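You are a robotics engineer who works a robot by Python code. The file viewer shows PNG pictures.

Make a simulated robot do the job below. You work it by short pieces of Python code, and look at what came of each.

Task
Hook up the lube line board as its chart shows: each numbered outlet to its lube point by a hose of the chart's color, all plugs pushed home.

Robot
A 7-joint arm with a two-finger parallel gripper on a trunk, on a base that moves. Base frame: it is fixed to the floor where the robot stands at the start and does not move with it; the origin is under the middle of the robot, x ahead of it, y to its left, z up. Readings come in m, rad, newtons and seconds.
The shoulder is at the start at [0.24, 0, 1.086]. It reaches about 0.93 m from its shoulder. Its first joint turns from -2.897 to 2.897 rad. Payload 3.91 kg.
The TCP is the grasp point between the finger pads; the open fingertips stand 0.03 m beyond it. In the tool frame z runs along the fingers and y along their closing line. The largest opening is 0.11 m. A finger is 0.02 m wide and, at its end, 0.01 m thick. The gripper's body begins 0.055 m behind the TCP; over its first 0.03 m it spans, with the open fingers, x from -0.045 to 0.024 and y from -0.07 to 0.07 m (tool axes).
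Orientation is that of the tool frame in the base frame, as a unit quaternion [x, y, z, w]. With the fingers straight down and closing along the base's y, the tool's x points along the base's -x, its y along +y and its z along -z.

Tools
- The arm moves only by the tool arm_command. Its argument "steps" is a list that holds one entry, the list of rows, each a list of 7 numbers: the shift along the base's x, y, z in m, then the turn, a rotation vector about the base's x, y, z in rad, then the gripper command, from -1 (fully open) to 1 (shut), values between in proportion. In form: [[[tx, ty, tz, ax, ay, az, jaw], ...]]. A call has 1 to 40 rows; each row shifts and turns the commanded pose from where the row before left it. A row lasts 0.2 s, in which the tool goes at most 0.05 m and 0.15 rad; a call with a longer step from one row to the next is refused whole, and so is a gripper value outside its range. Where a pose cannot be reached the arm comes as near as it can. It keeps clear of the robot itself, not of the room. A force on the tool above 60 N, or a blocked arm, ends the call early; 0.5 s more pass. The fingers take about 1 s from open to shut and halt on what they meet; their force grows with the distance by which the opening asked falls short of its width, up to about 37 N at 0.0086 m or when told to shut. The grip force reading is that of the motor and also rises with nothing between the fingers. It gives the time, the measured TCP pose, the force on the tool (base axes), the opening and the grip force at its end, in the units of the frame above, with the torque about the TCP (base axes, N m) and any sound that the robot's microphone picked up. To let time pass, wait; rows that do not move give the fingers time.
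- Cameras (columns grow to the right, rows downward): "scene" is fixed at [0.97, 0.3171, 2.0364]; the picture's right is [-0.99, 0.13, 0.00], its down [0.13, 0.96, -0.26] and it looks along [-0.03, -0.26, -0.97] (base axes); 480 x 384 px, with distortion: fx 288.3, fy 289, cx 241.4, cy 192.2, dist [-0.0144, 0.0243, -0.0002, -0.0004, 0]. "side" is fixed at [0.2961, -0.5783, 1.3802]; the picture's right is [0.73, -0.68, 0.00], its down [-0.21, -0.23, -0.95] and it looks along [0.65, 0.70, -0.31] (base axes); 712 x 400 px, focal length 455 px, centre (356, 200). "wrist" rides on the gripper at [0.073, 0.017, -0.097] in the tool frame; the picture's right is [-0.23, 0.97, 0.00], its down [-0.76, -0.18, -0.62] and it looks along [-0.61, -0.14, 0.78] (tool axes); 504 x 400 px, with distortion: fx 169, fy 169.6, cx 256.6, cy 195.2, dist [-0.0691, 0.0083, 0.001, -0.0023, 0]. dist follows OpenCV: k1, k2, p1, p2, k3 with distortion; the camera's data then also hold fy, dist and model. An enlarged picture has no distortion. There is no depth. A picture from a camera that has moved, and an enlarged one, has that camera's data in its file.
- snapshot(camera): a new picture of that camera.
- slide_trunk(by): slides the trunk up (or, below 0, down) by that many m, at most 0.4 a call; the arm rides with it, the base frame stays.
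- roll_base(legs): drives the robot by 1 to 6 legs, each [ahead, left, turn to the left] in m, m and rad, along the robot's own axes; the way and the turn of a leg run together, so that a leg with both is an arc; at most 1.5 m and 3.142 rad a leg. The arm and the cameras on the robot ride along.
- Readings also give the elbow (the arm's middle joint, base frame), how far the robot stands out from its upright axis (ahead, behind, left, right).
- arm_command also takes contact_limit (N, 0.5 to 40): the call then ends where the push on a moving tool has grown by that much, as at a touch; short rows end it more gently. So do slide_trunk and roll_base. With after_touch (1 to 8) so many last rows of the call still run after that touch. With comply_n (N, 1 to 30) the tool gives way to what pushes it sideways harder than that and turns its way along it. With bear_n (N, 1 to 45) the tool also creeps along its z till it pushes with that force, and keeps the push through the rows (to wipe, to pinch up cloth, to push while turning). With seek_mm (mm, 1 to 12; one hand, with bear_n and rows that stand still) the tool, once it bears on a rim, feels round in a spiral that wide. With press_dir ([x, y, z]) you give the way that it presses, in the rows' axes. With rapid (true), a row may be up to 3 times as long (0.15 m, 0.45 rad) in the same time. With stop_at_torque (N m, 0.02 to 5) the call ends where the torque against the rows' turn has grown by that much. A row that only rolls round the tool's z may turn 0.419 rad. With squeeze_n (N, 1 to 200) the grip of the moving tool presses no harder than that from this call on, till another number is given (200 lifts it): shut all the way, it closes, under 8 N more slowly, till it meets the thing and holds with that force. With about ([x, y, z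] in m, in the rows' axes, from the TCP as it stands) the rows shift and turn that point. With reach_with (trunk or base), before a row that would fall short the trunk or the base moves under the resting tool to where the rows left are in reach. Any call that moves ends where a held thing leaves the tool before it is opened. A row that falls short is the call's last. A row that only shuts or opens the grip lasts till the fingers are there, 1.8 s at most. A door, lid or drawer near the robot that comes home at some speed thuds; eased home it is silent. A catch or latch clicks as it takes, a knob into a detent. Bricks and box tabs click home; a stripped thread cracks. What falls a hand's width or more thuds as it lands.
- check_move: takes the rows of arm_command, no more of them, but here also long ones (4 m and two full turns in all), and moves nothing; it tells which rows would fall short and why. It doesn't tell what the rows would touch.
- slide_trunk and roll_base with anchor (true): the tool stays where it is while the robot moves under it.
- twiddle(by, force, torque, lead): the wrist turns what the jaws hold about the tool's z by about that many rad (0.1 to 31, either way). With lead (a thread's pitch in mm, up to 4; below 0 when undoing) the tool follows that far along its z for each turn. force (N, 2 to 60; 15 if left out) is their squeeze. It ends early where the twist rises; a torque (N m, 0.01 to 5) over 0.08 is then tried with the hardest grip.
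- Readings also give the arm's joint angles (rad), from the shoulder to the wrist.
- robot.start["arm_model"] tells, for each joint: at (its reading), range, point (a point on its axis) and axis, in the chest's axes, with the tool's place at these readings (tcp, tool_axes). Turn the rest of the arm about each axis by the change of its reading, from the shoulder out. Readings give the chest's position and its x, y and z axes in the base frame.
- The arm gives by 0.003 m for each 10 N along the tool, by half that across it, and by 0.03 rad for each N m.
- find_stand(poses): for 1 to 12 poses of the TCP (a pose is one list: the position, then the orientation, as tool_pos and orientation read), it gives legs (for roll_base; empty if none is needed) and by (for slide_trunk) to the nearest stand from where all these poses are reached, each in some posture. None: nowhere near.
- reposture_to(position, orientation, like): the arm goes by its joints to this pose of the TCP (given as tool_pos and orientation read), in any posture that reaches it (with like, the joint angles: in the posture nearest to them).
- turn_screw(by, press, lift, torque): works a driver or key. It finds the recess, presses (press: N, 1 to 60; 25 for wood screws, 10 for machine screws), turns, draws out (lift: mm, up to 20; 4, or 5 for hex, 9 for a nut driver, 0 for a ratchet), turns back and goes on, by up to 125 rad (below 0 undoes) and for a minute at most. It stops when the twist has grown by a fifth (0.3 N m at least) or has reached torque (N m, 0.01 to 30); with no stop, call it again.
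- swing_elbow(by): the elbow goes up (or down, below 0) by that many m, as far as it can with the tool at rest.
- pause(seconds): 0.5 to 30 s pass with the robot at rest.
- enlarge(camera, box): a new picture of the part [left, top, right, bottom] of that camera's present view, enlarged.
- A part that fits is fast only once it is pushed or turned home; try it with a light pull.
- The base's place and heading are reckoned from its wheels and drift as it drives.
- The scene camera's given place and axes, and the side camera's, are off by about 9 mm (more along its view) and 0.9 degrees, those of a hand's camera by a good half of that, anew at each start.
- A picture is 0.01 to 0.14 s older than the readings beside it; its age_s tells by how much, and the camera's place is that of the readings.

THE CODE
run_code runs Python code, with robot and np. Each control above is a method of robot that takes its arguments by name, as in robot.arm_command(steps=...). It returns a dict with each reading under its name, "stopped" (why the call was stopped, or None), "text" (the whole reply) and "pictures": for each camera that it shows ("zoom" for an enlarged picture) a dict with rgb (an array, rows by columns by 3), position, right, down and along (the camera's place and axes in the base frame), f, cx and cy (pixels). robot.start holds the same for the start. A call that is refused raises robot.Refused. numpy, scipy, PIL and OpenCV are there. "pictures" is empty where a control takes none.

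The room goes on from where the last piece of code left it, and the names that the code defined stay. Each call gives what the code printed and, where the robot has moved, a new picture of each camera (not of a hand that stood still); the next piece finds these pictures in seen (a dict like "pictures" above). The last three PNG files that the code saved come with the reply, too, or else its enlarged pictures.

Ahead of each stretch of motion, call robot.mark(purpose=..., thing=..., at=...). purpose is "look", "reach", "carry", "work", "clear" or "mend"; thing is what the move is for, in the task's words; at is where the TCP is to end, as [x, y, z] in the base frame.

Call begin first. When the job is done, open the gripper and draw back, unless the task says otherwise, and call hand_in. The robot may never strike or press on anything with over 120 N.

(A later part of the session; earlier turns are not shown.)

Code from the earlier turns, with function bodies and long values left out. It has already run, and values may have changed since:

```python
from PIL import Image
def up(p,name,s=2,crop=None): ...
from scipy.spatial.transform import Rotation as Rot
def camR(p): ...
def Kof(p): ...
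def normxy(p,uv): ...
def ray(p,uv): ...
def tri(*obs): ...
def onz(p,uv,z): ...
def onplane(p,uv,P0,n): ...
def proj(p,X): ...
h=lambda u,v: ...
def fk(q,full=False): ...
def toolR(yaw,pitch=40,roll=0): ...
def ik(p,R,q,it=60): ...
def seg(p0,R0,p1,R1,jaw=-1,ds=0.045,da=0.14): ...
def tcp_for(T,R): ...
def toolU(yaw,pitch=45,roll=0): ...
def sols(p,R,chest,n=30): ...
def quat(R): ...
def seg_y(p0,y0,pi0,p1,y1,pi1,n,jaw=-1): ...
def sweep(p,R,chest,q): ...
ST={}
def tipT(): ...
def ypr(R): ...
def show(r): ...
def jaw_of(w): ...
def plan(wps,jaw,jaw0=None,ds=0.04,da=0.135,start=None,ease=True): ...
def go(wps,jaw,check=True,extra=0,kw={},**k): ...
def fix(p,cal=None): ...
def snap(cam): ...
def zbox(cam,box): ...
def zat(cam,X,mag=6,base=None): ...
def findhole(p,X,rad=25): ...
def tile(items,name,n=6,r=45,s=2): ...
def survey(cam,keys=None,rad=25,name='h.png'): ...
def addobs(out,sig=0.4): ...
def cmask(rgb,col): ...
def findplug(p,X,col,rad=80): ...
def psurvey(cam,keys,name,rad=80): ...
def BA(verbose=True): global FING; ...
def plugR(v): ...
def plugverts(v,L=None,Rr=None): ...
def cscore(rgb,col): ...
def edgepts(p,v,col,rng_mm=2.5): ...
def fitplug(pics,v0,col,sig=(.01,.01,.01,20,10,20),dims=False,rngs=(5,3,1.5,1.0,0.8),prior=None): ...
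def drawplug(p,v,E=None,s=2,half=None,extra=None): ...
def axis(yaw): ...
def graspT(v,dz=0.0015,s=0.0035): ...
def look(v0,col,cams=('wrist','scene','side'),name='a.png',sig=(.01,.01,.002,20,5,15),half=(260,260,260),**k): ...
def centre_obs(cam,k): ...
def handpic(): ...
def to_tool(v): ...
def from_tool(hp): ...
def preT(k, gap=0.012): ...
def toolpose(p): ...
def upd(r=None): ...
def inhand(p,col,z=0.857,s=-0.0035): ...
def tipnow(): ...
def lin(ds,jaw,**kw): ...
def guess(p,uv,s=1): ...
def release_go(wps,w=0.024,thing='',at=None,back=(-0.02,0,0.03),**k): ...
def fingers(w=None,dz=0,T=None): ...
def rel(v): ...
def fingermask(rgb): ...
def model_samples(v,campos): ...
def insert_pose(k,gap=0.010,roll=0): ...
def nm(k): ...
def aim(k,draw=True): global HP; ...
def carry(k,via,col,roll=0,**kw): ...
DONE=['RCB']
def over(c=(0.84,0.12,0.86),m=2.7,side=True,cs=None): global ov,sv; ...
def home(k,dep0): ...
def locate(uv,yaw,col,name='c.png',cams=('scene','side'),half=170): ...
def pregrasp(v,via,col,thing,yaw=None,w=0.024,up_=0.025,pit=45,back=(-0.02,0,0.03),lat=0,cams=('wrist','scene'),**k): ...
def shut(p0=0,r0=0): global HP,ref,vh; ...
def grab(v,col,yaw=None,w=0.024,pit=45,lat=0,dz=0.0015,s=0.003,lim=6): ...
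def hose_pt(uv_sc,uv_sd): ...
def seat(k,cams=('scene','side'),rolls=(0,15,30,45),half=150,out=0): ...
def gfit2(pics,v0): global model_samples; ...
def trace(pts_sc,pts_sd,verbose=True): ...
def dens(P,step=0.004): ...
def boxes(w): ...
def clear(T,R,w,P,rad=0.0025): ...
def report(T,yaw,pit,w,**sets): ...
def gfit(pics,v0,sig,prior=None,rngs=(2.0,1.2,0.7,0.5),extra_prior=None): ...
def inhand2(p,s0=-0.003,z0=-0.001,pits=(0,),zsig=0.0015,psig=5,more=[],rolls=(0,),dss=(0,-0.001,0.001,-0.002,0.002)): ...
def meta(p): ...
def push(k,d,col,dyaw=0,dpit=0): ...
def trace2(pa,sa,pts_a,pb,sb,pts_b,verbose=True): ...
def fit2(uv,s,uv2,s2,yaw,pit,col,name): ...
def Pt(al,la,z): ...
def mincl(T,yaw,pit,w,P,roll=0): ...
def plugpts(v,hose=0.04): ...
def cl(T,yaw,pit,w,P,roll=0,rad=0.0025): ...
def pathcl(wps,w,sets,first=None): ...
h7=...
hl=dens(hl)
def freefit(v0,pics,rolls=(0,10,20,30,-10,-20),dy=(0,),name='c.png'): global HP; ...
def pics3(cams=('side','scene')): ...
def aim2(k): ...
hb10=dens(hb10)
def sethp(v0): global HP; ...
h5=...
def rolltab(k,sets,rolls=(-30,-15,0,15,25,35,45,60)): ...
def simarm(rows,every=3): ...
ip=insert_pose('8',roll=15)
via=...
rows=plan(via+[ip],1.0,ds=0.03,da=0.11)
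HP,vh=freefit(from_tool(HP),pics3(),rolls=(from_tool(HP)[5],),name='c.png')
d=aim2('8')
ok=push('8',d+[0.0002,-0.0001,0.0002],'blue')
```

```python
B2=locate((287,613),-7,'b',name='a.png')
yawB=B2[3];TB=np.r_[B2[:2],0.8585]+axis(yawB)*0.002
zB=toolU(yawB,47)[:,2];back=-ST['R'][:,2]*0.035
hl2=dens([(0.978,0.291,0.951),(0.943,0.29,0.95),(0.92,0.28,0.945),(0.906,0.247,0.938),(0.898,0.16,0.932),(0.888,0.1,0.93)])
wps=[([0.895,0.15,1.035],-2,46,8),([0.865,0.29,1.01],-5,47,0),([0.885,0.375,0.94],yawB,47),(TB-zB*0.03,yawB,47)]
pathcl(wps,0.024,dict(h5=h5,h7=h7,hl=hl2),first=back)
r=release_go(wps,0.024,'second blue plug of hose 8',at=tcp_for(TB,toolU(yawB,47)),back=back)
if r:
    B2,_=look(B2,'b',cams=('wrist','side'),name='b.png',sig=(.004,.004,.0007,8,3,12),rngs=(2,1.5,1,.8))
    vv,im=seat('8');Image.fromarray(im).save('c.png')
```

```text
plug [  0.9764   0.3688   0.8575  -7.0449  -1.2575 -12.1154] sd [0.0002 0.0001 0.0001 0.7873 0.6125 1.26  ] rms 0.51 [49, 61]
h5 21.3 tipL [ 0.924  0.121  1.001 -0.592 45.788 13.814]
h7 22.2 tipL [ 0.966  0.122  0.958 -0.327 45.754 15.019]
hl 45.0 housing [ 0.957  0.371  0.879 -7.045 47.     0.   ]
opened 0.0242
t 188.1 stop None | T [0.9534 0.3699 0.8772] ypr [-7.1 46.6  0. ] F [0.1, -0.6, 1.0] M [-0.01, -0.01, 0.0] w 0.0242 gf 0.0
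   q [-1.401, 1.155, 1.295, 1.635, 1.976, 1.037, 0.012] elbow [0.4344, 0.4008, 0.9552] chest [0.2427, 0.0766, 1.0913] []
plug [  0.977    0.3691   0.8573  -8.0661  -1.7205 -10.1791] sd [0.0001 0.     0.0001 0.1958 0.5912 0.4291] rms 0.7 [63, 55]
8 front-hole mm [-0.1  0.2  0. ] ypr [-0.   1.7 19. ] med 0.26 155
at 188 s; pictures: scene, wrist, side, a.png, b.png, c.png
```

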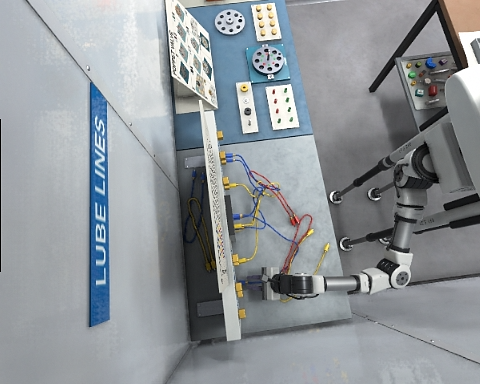

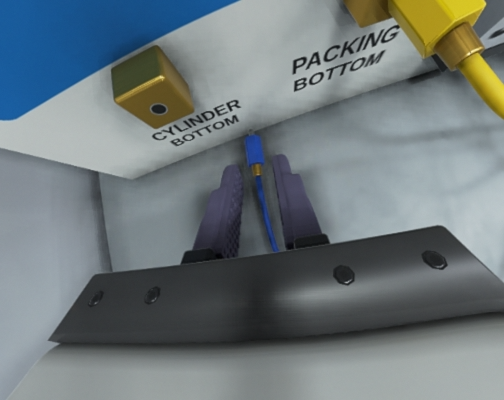

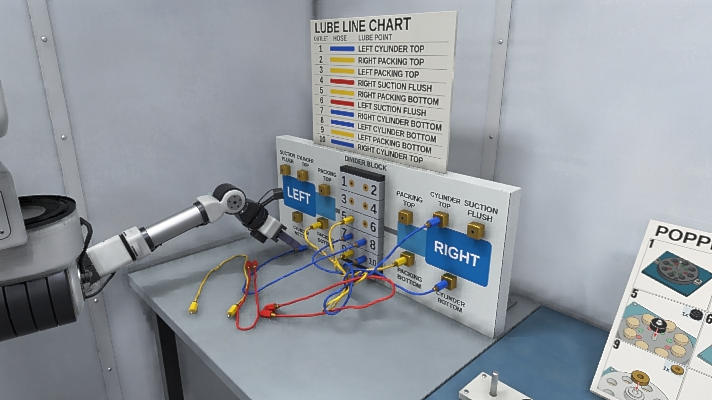

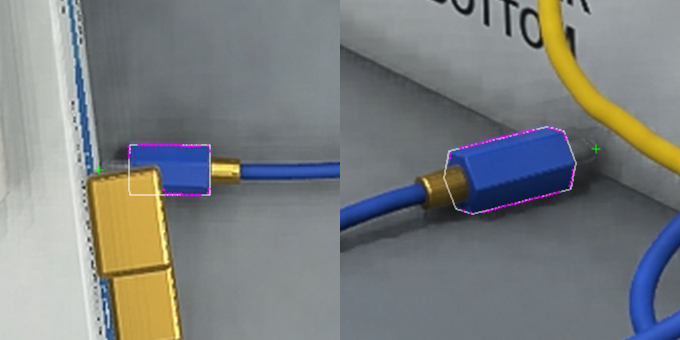

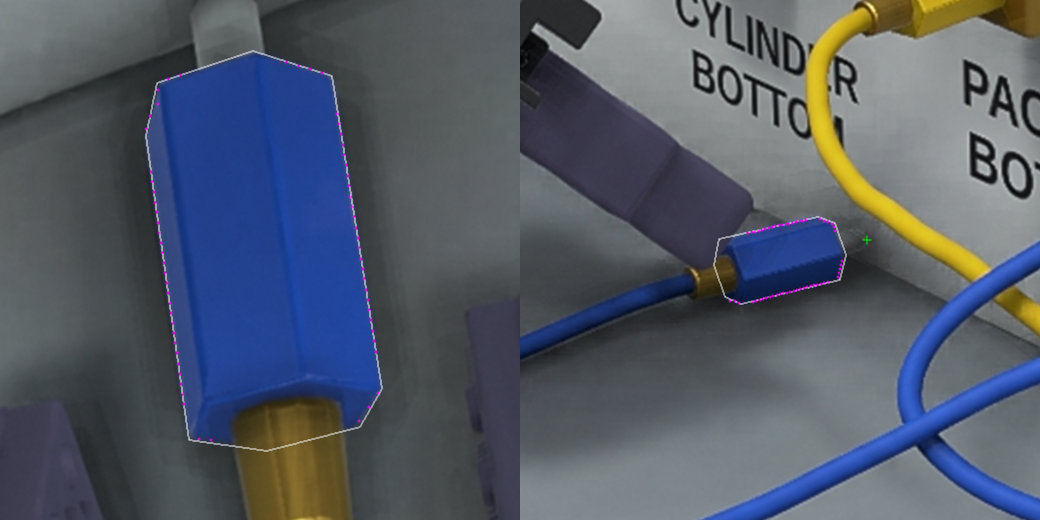

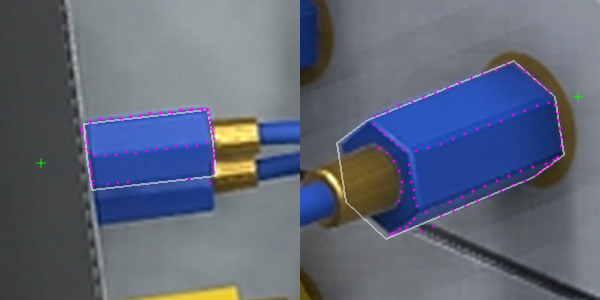

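```python
def grab2(v,yaw=None,w=0.024,pit=47,lat=0,s=0.002,z=0.858,lim=6):
    global HP,vh
    yaw=v[3] if yaw is None else yaw
    T=np.r_[v[:2],z]+axis(yaw)*s+axis(yaw+90)*lat
    T0=tipT();mid=T+(T0-T)*[0.3,0.3,0.5]
    r=go([(mid,yaw,pit),(T,yaw,pit)],jaw_of(w),ds=0.012,kw=dict(contact_limit=lim))
    if r is None or r['stopped'] or np.linalg.norm(tipT()-T)>0.0035 or r['contact_force'][2]>2.5:
        print('not closed; off by',tipT()-T);up(zbox('wrist',[216,130,316,210]),'c.png',1.5);return False
    return shut2(v)
def shut2(v):
    global HP,vh
    r=upd(robot.arm_command(steps=[[[0,0,0,0,0,0,1.0]]]));show(r)
    y=ypr(ST['R'])[0];T=tipT();c=T+axis(y)*((v[:3]-T)@axis(y));c[2]=v[2]
    v0=np.r_[c,y,v[4] if abs(v[4])>5 else 0,0];sethp(v0)
    HP,vh=freefit(v0,pics3(),rolls=(0,10,-10) if r['width']>0.0138 else (30,20,-20),name='c.png');return 0.011<r['width']<0.017
if grab2(B2):
    ip=insert_pose('LCB')
    d=carry('LCB',[([0.945,0.378,0.876],-5,47),([0.932,0.395,0.918],ip[1],ip[2])],'blue')
    HP,vh=freefit(from_tool(HP),pics3(),rolls=(from_tool(HP)[5],),name='b.png');d=aim2('LCB')
```

```text
t 189.8 stop None | T [0.9794 0.3684 0.8582] ypr [-7.8 46.7  0.1] F [0.2, 0.3, -0.4] M [-0.01, -0.02, -0.03] w 0.0242 gf 0.0
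   q [-1.332, 1.15, 1.3, 1.536, 1.977, 0.991, 0.056] elbow [0.4554, 0.3914, 0.9492] chest [0.2426, 0.0766, 1.0913] []
t 190.6 stop None | T [0.9779 0.3691 0.8587] ypr [-7.8 47.2  0.1] F [0.0, 0.0, -0.1] M [-0.02, 0.0, 0.01] w 0.0144 gf 36.8
   q [-1.335, 1.145, 1.3, 1.541, 1.979, 0.983, 0.056] elbow [0.451, 0.3958, 0.9515] chest [0.2426, 0.0766, 1.0913] []
fit [ 0.9766  0.3697  0.8554 -8.4414  4.8763 -8.1134] rel [-1.4  0.4 -3.3] med 0.64 154
t 192.0 stop None | T [0.95   0.4    0.9426] ypr [ 0.9 41.9  0.2] F [-0.4, 0.0, 0.1] M [0.0, -0.02, 0.02] w 0.0144 gf 36.9
   q [-1.358, 1.302, 1.223, 1.597, 1.962, 1.19, -0.155] elbow [0.4513, 0.4112, 1.0071] chest [0.2427, 0.0766, 1.0913] []
hole-tip mm [ 6.8  0.7 -0.1] by map [ 6.3  0.3 -0.1] plug ypr [ 0.2 -0.4 -8. ]
fit [ 0.9469  0.4     0.9426  0.9828 -6.1809 -8.6269] rel [-3.   0.1  0. ] med 0.36 186
hole-tip: wrist [ 8.2  0.7 -0.8] map [ 7.8  0.4 -1. ]
at 192 s; pictures: scene, wrist, side, c.png, aim.png, b.png
```

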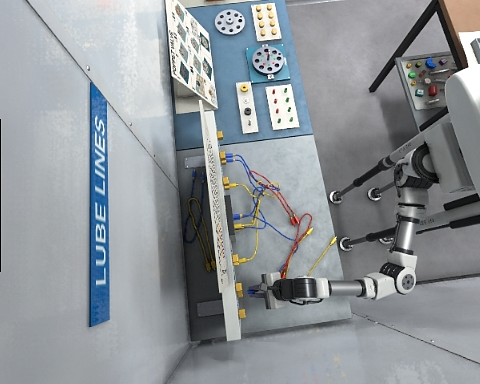

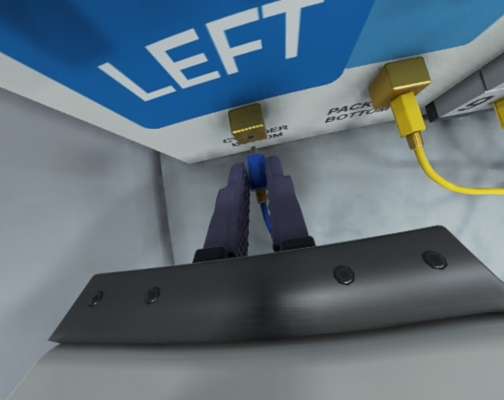

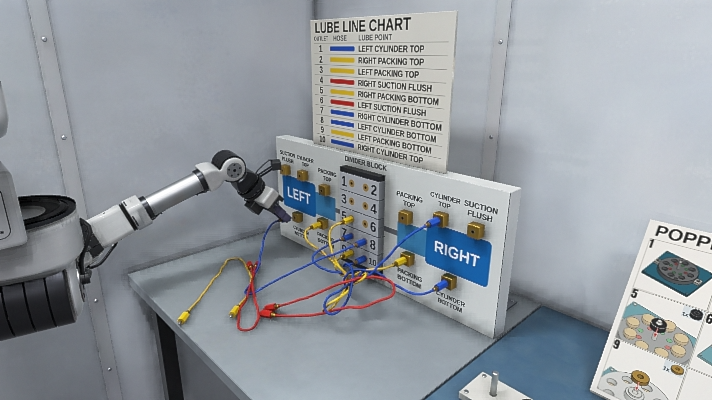

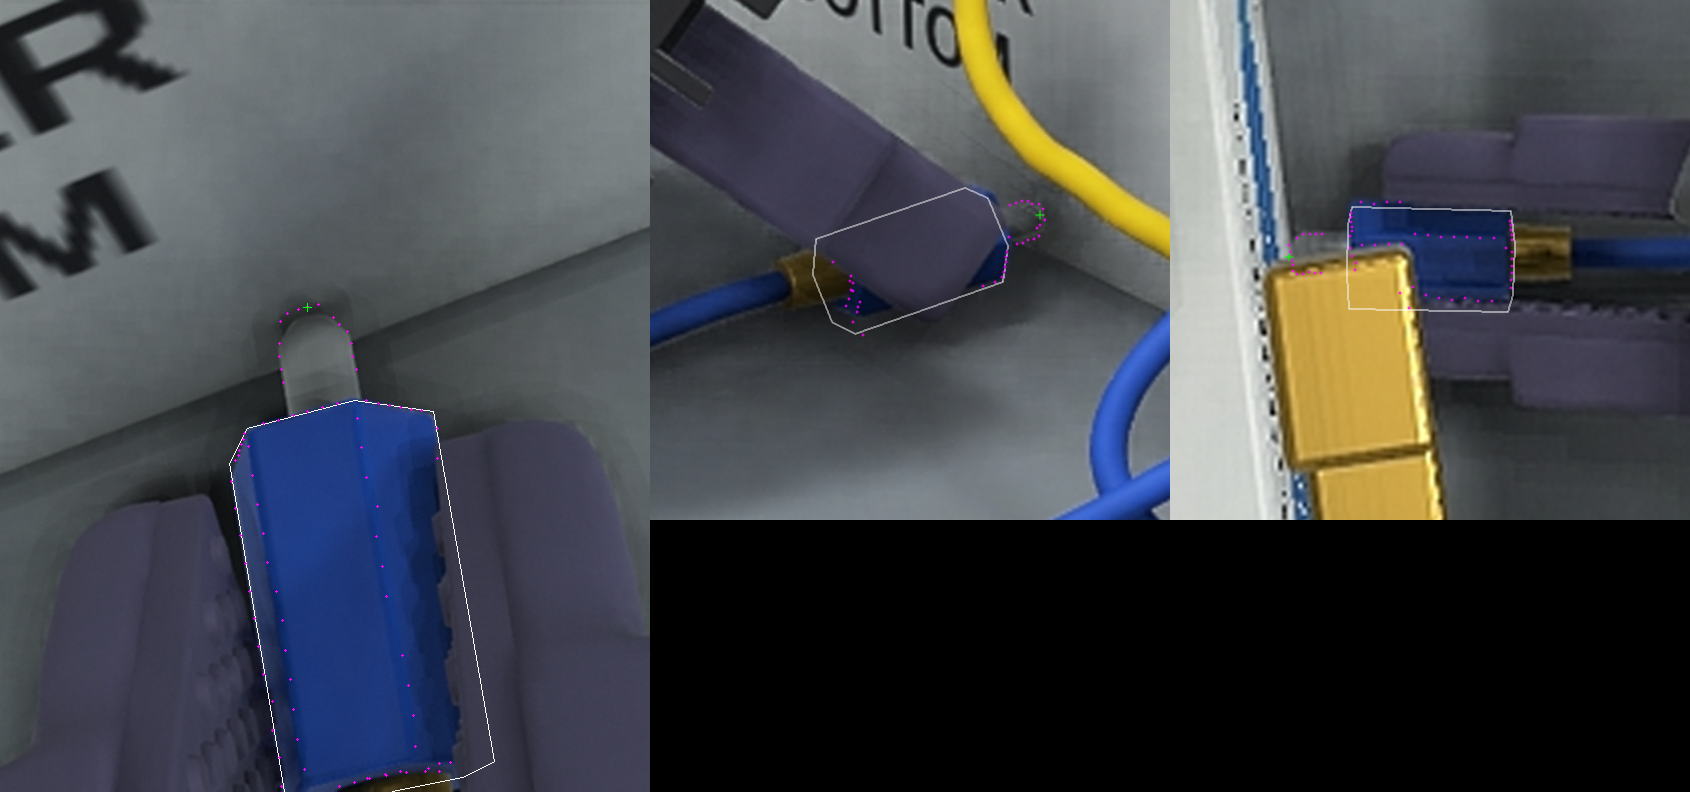

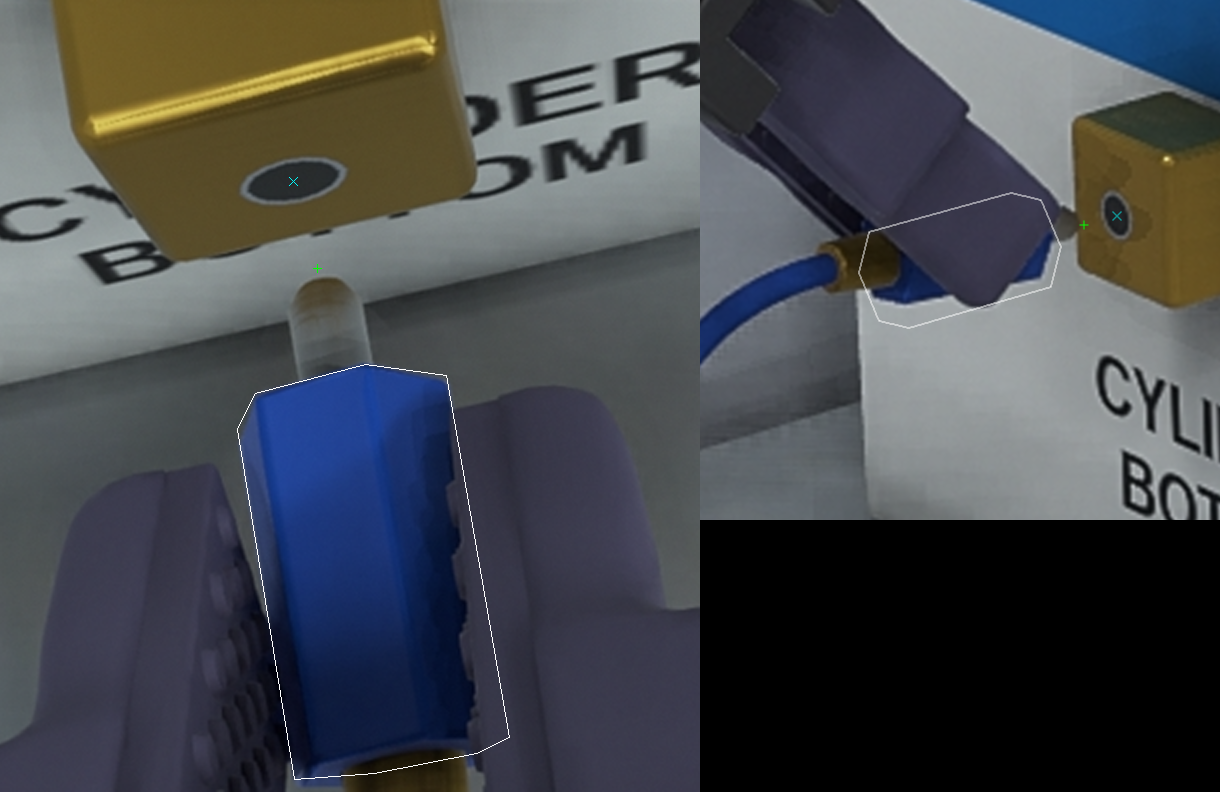

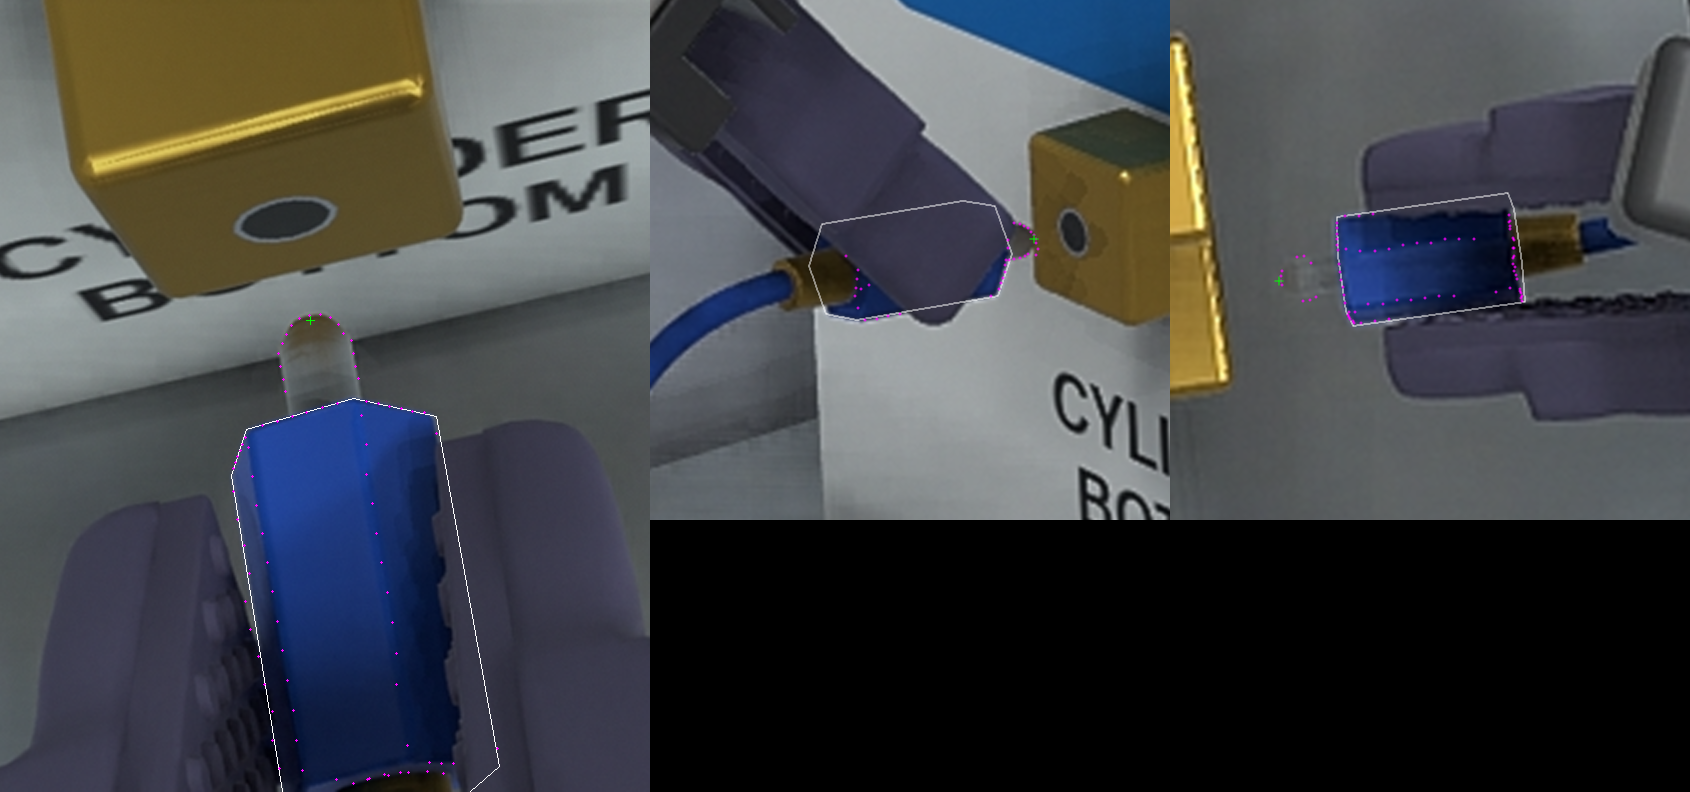

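```python
ok=push('LCB',d,'blue',dyaw=-0.4,dpit=6);print(ok,DONE)
over((0.76,0.27,0.86),3.2)
```

```text
t 193.4 stop None | T [0.9615 0.4027 0.9397] ypr [ 0.4 47.6  0. ] F [-5.8, -1.3, -1.6] M [-0.02, 0.17, 0.0] w 0.0144 gf 37.3
   q [-1.37, 1.251, 1.222, 1.607, 2.005, 1.089, -0.136] elbow [0.4432, 0.4094, 0.9902] chest [0.2422, 0.0765, 1.0913] []
   depth 3.5
t 194.5 stop None | T [0.9677 0.4004 0.9415] ypr [ 0.4 47.3 -0. ] F [-18.3, -3.2, -1.6] M [-0.05, 0.39, -0.07] w 0.0144 gf 37.7
   q [-1.347, 1.26, 1.22, 1.58, 1.998, 1.091, -0.129] elbow [0.4499, 0.4069, 0.9916] chest [0.2424, 0.0762, 1.0911] [('heard', 'snap')]
   >> heard: snap
   depth 9.7 snap True
t 195.4 stop None | T [0.9677 0.4008 0.9397] ypr [ 0.4 48.5  0.1] F [6.9, 0.3, 0.1] M [0.0, -0.18, 0.04] w 0.0144 gf 36.9
   q [-1.363, 1.248, 1.222, 1.599, 2.012, 1.073, -0.134] elbow [0.4451, 0.4074, 0.9861] chest [0.2451, 0.0764, 1.0919] []
   pull 6.9 depth 9.7
True ['RCB', 'LPB', '9', '7', 'RPB', '5', '10', 'RCT', '8', 'LCB']
at 195 s; pictures: scene, wrist, side, in.png, a.png, b.png
```

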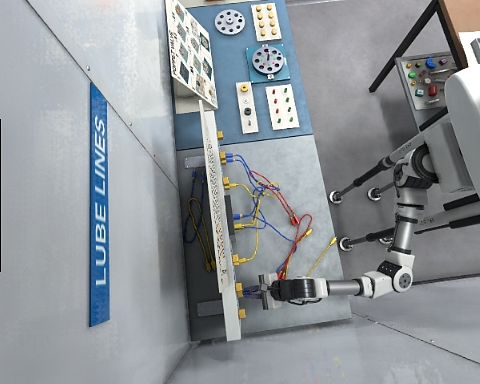

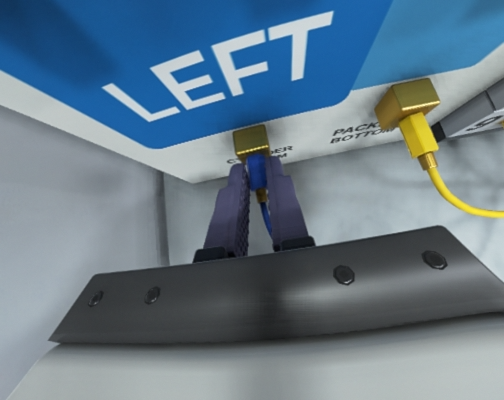

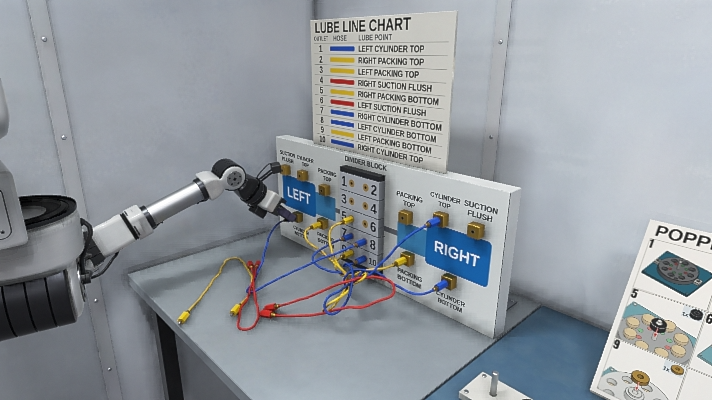

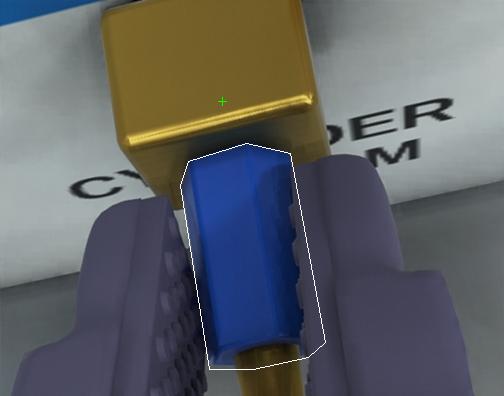

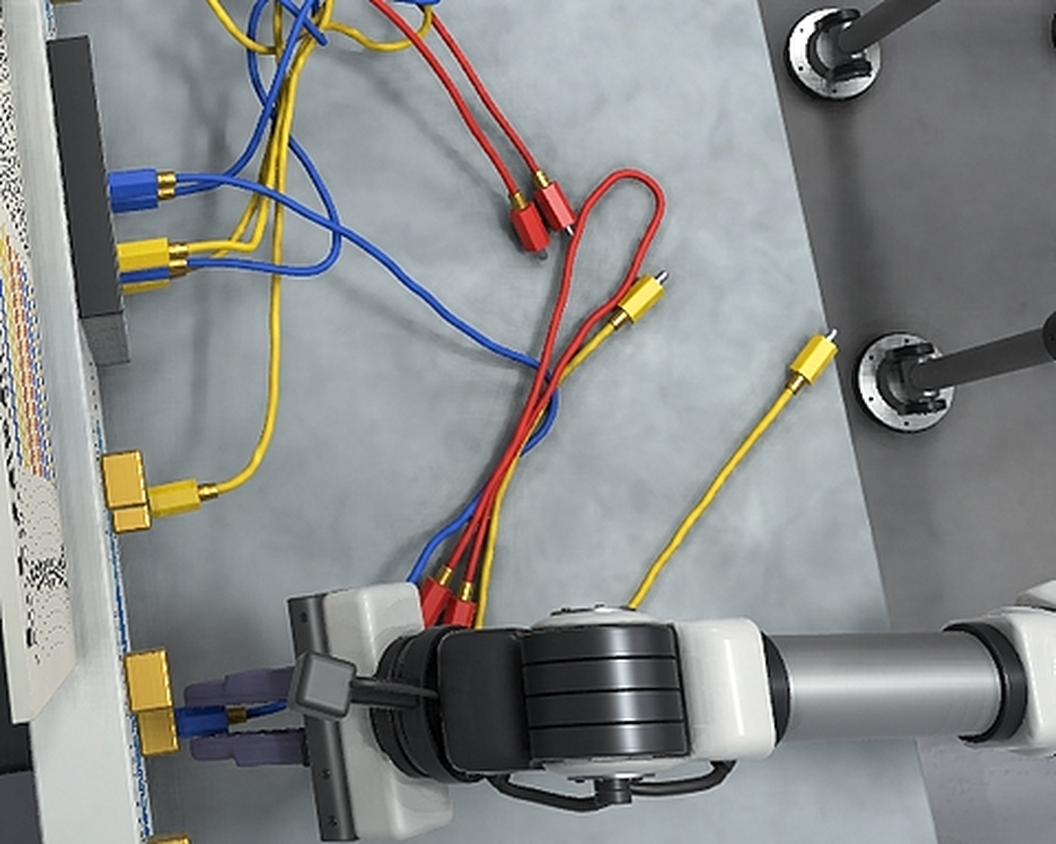

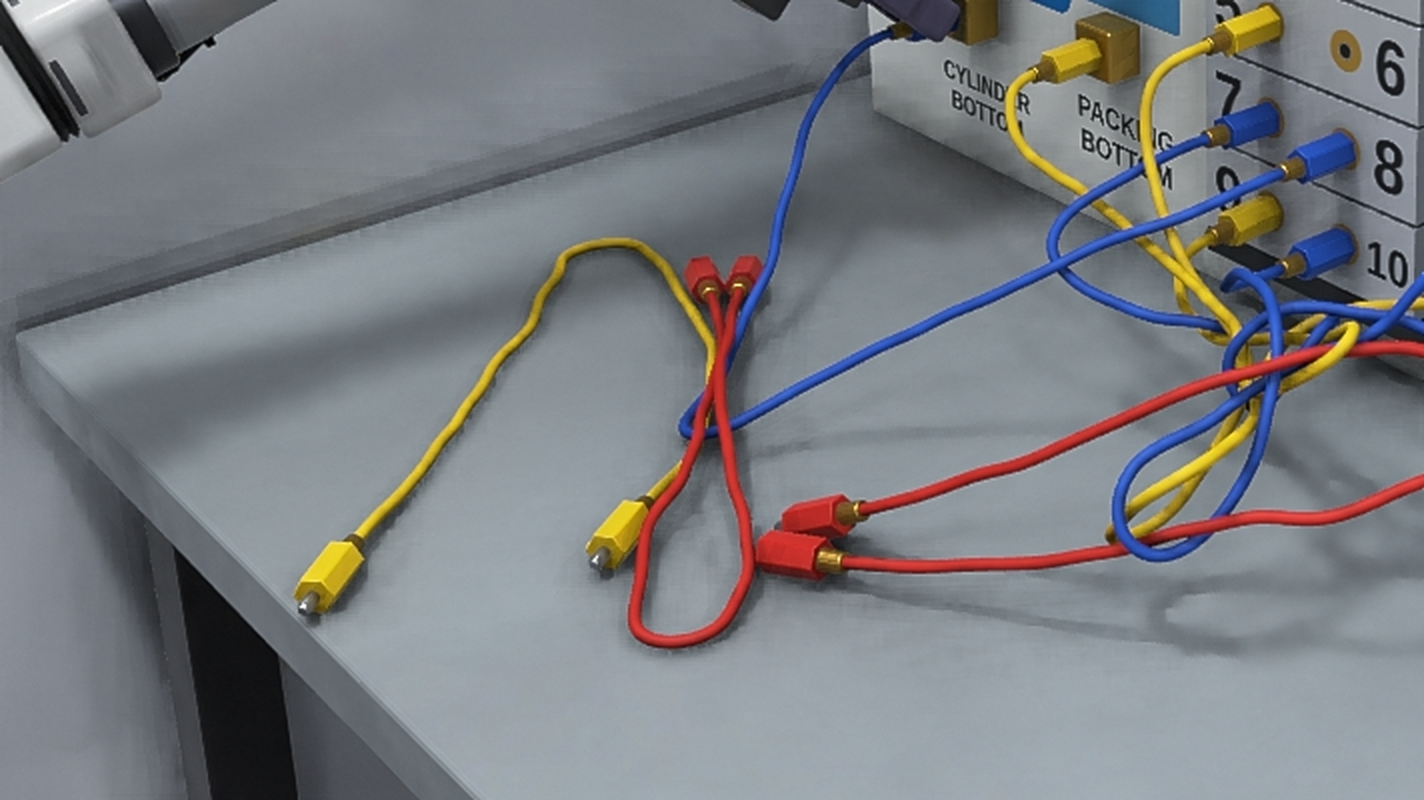

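```python
pa=zat('side',np.array([0.80,0.33,0.865]),6);Image.fromarray(pa['rgb']).crop((200,60,520,340)).resize((1280,1120),Image.LANCZOS).save('a.png')
pb=zat('scene',np.array([0.80,0.31,0.865]),6);up(pb,'b.png',2.6)
```

```text
at 195 s; pictures: a.png, b.png
```

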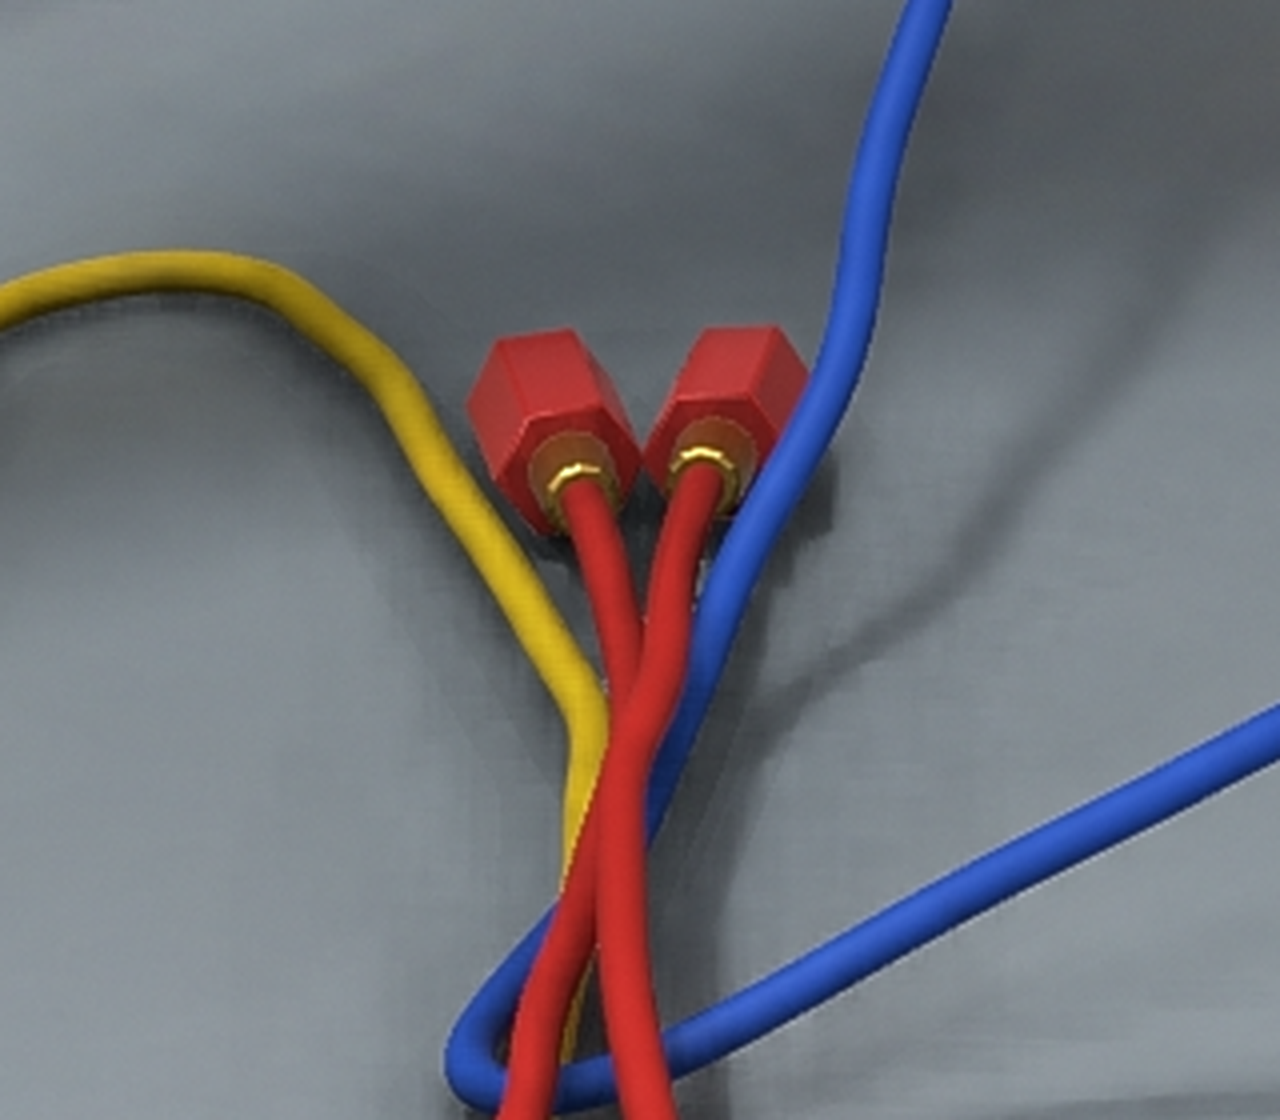

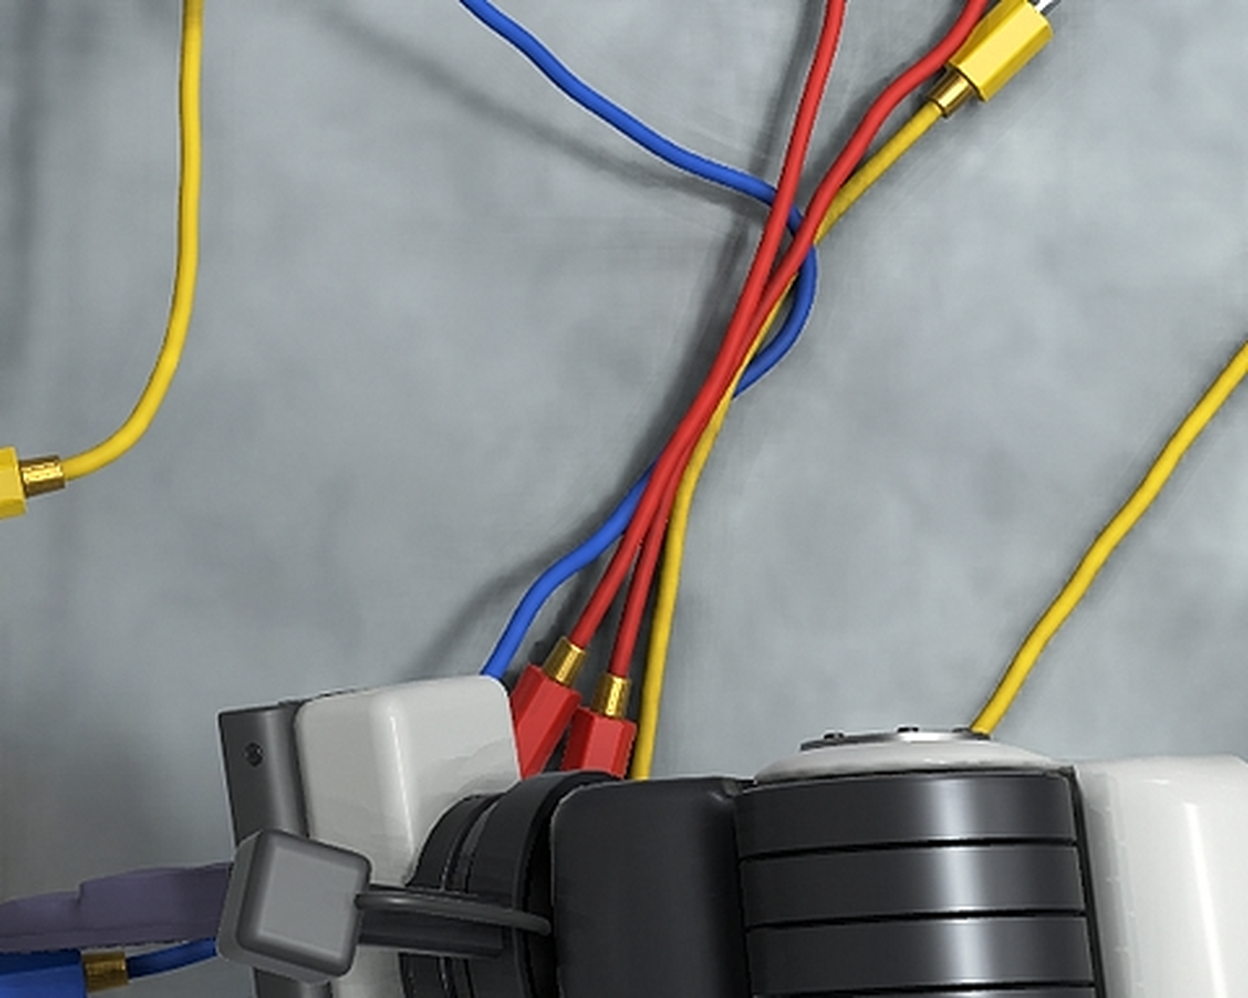

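```python
g=onz(fix(pb),(535/2.6,722/2.6),0.857);print(g)
yawR=52;TR=np.r_[g[:2],0.858];zR=toolU(yawR,45)[:,2];back=-ST['R'][:,2]*0.035
wps=[([0.885,0.385,0.975],18,46),([0.83,0.35,0.935],44,45),(TR+[0,0,0.034]-axis(yawR)*0.016,yawR,45)]
rows=plan([(tipT()+back,0.4,48)]+wps,0);simarm(rows,3)
r=release_go(wps,0.021,'red hose plug for outlet 6',at=tcp_for(TR,toolU(yawR,45)),back=back)
if r:
    pw=zat('wrist',np.r_[g[:2],0.857],3.5);up(pw,'a.png',2.2)
    pb=zat('scene',np.array([0.83,0.35,0.865]),6);up(pb,'b.png',2.4)
    pa=zat('side',np.array([0.83,0.35,0.865]),6);up(pa,'c.png',2)
```

```text
[0.8295 0.3617 0.857 ]
0 tcp [0.93  0.401 0.976] elbow [0.436 0.412 0.991] wrist [0.777 0.399 1.112] q [-1.4   1.26  1.21  1.65  1.99  1.11 -0.15] 
3 tcp [0.867 0.38  0.996] elbow [0.402 0.422 1.   ] wrist [0.726 0.337 1.138] q [-1.5   1.29  1.24  1.94  2.2   1.32 -0.62] 
6 tcp [0.826 0.344 0.974] elbow [0.411 0.418 0.993] wrist [0.709 0.257 1.119] q [-1.47  1.28  1.32  2.14  2.43  1.61 -1.08] 
9 tcp [0.807 0.332 0.913] elbow [0.423 0.406 0.963] wrist [0.717 0.218 1.058] q [-1.44  1.21  1.46  2.16  2.63  1.78 -1.36] 
opened 0.0213
t 199.0 stop None | T [0.8176 0.3477 0.8908] ypr [52.1 45.1 -0.1] F [-0.1, 0.1, -0.6] M [0.03, 0.01, -0.01] w 0.0213 gf 0.0
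   q [-1.445, 1.379, 1.56, 2.168, 2.515, 1.686, -1.52] elbow [0.4206, 0.4217, 1.0244] chest [0.2429, 0.0761, 1.0901] []
at 199 s; pictures: scene, wrist, side, a.png, b.png, c.png
```

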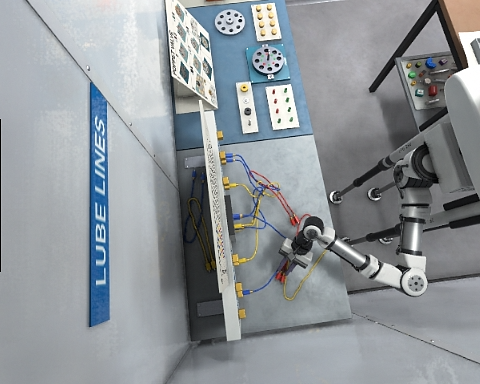

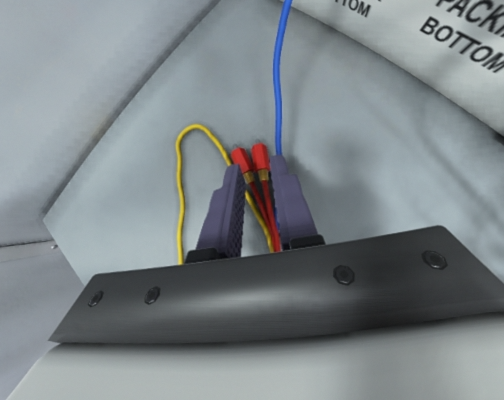

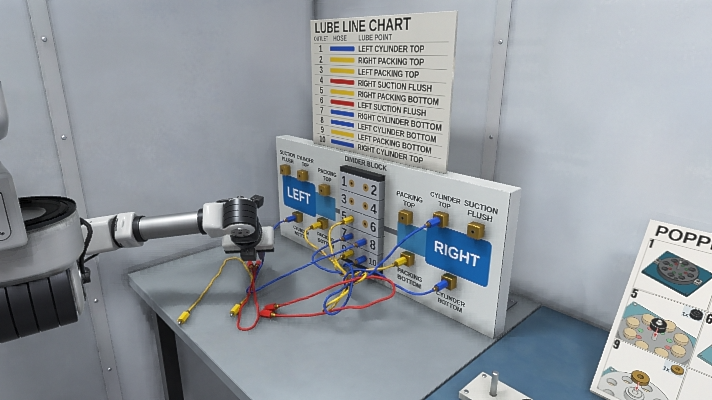

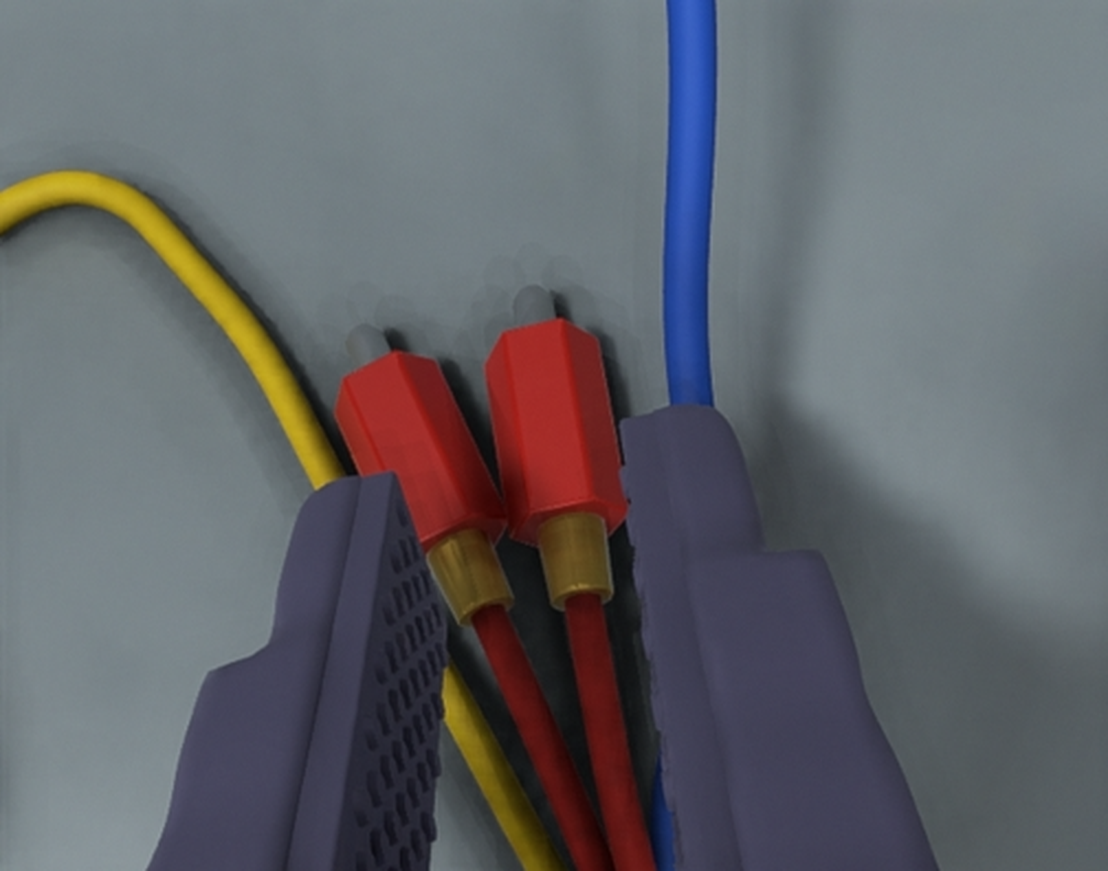

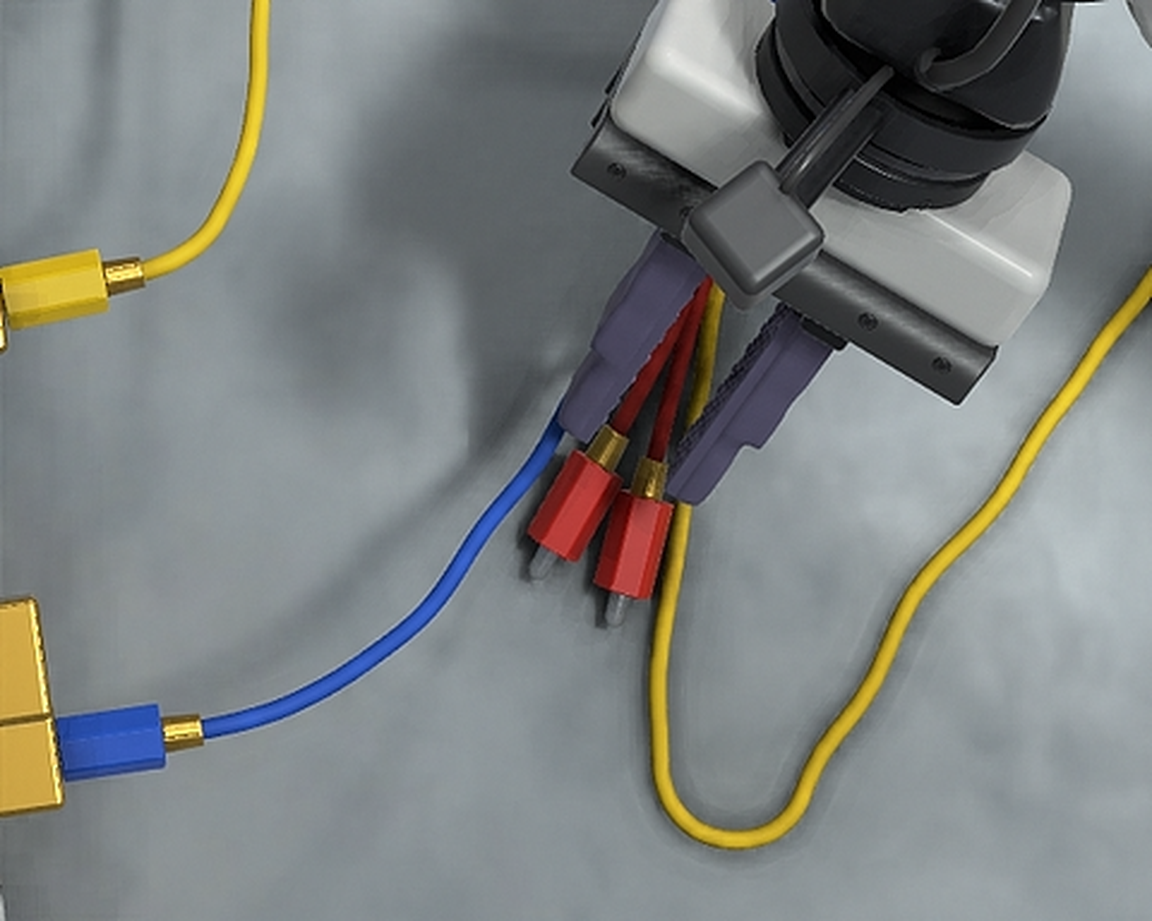

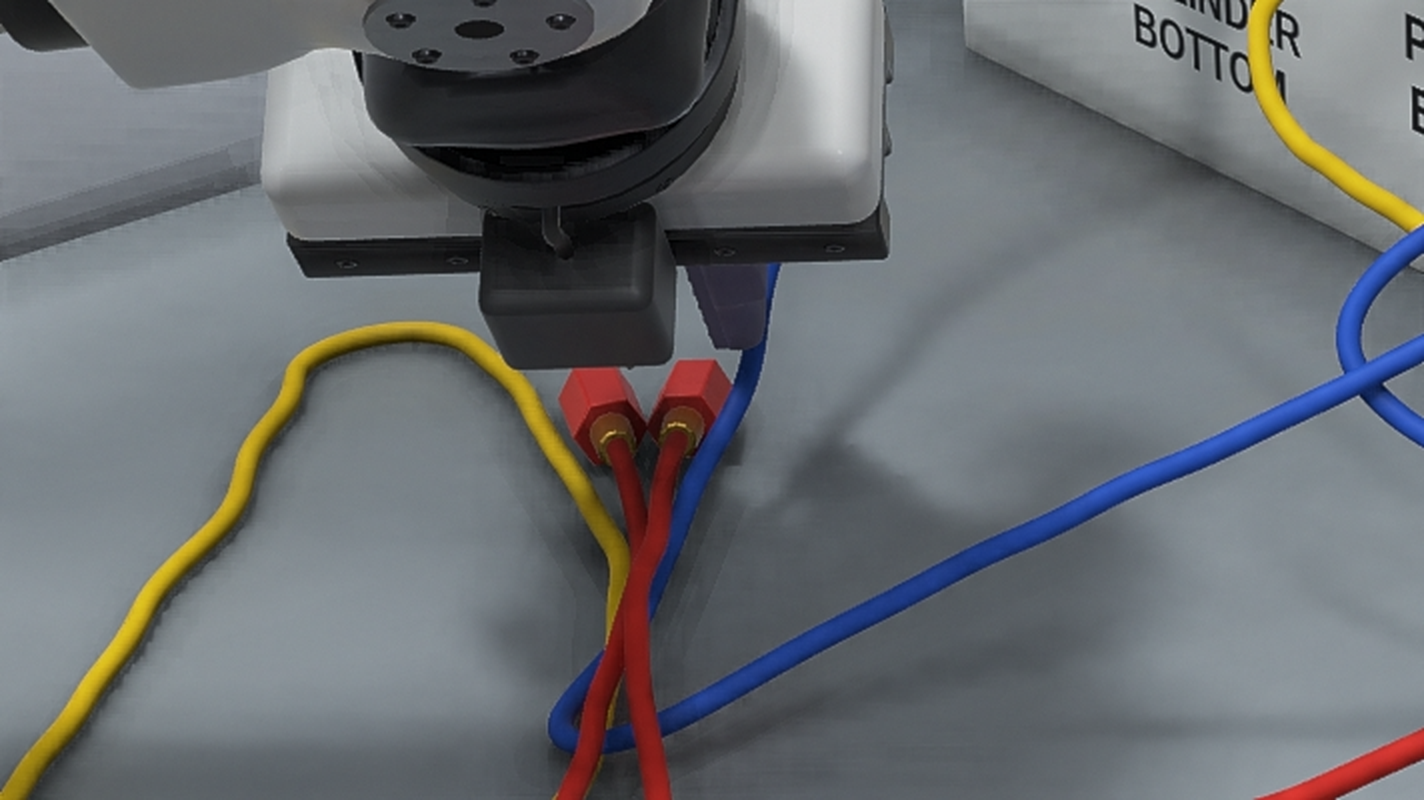

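```python
ga=onz(fix(pb),(573/2.4,505/2.4),0.858);gb=onz(fix(pb),(635/2.4,545/2.4),0.858)
Ra,_=look(np.r_[ga,49,-8,5],'r',cams=('wrist','scene'),name='a.png',sig=(.003,.003,.0015,8,6,12),rngs=(2,1.5,1,.8))
Rb,_=look(np.r_[gb,68,-5,-10],'r',cams=('wrist','scene'),name='b.png',sig=(.003,.003,.0015,8,6,12),rngs=(2,1.5,1,.8))
bl=trace2(pb,2.4,[(553,432),(530,470),(490,520),(460,565),(430,610),(380,655)],pa,2,[(660,570),(685,510),(705,460),(735,405),(755,365),(765,320),(775,270),(785,220)])
for X in bl: print(((X-Ra[:3])@np.c_[axis(Ra[3]),axis(Ra[3]+90),[0,0,1]]*1000).round(1))
print(((Rb[:3]-Ra[:3])@np.c_[axis(Ra[3]),axis(Ra[3]+90),[0,0,1]]*1000).round(1), rel(Ra)*1000)
bl2=trace2(pb,2.4,[(490,520),(460,565),(430,610),(380,655)],pw,2.2,[(692,400),(687,300),(688,200),(692,100),(692,0)])
```

```text
plug [ 0.8309  0.3622  0.8564 51.934  -9.0529  0.9511] sd [0.0001 0.0001 0.0005 0.335  1.1873 1.287 ] rms 0.75 [47, 51]
plug [ 0.8163  0.3739  0.8568 67.0192 -8.6252  1.383 ] sd [0.0001 0.0002 0.0005 0.2779 1.2934 1.2921] rms 0.59 [43, 56]
   (553, 432) [0.836 0.342 0.874] [0.0, 0.0]
   (530, 470) [0.844 0.351 0.877] [0.0, 0.0]
   (490, 520) [0.858 0.362 0.894] [0.0005, 0.0005]
   (460, 565) [0.866 0.373 0.888] [0.0016, 0.0016]
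   (430, 610) [0.874 0.384 0.882] [0.0027, 0.0027]
   (380, 655) [0.885 0.396 0.873] [0.0063, 0.0063]
[-13.  -16.5  17.8]
[ -1.1 -17.3  20.9]
[ 16.2 -21.4  37.3]
[ 30.  -20.8  31.6]
[ 43.8 -20.2  25.3]
[ 60.3 -21.5  16.6]
[ 0.2 18.7  0.4] [ 19.6104  -1.5821 -34.4132]
   (490, 520) [0.859 0.361 0.899] [0.0, 0.0]
   (460, 565) [0.868 0.371 0.893] [0.0009, 0.0009]
   (430, 610) [0.877 0.381 0.874] [0.0023, 0.0023]
   (380, 655) [0.89  0.393 0.85 ] [0.0019, 0.0019]
at 199 s; pictures: a.png, b.png
```

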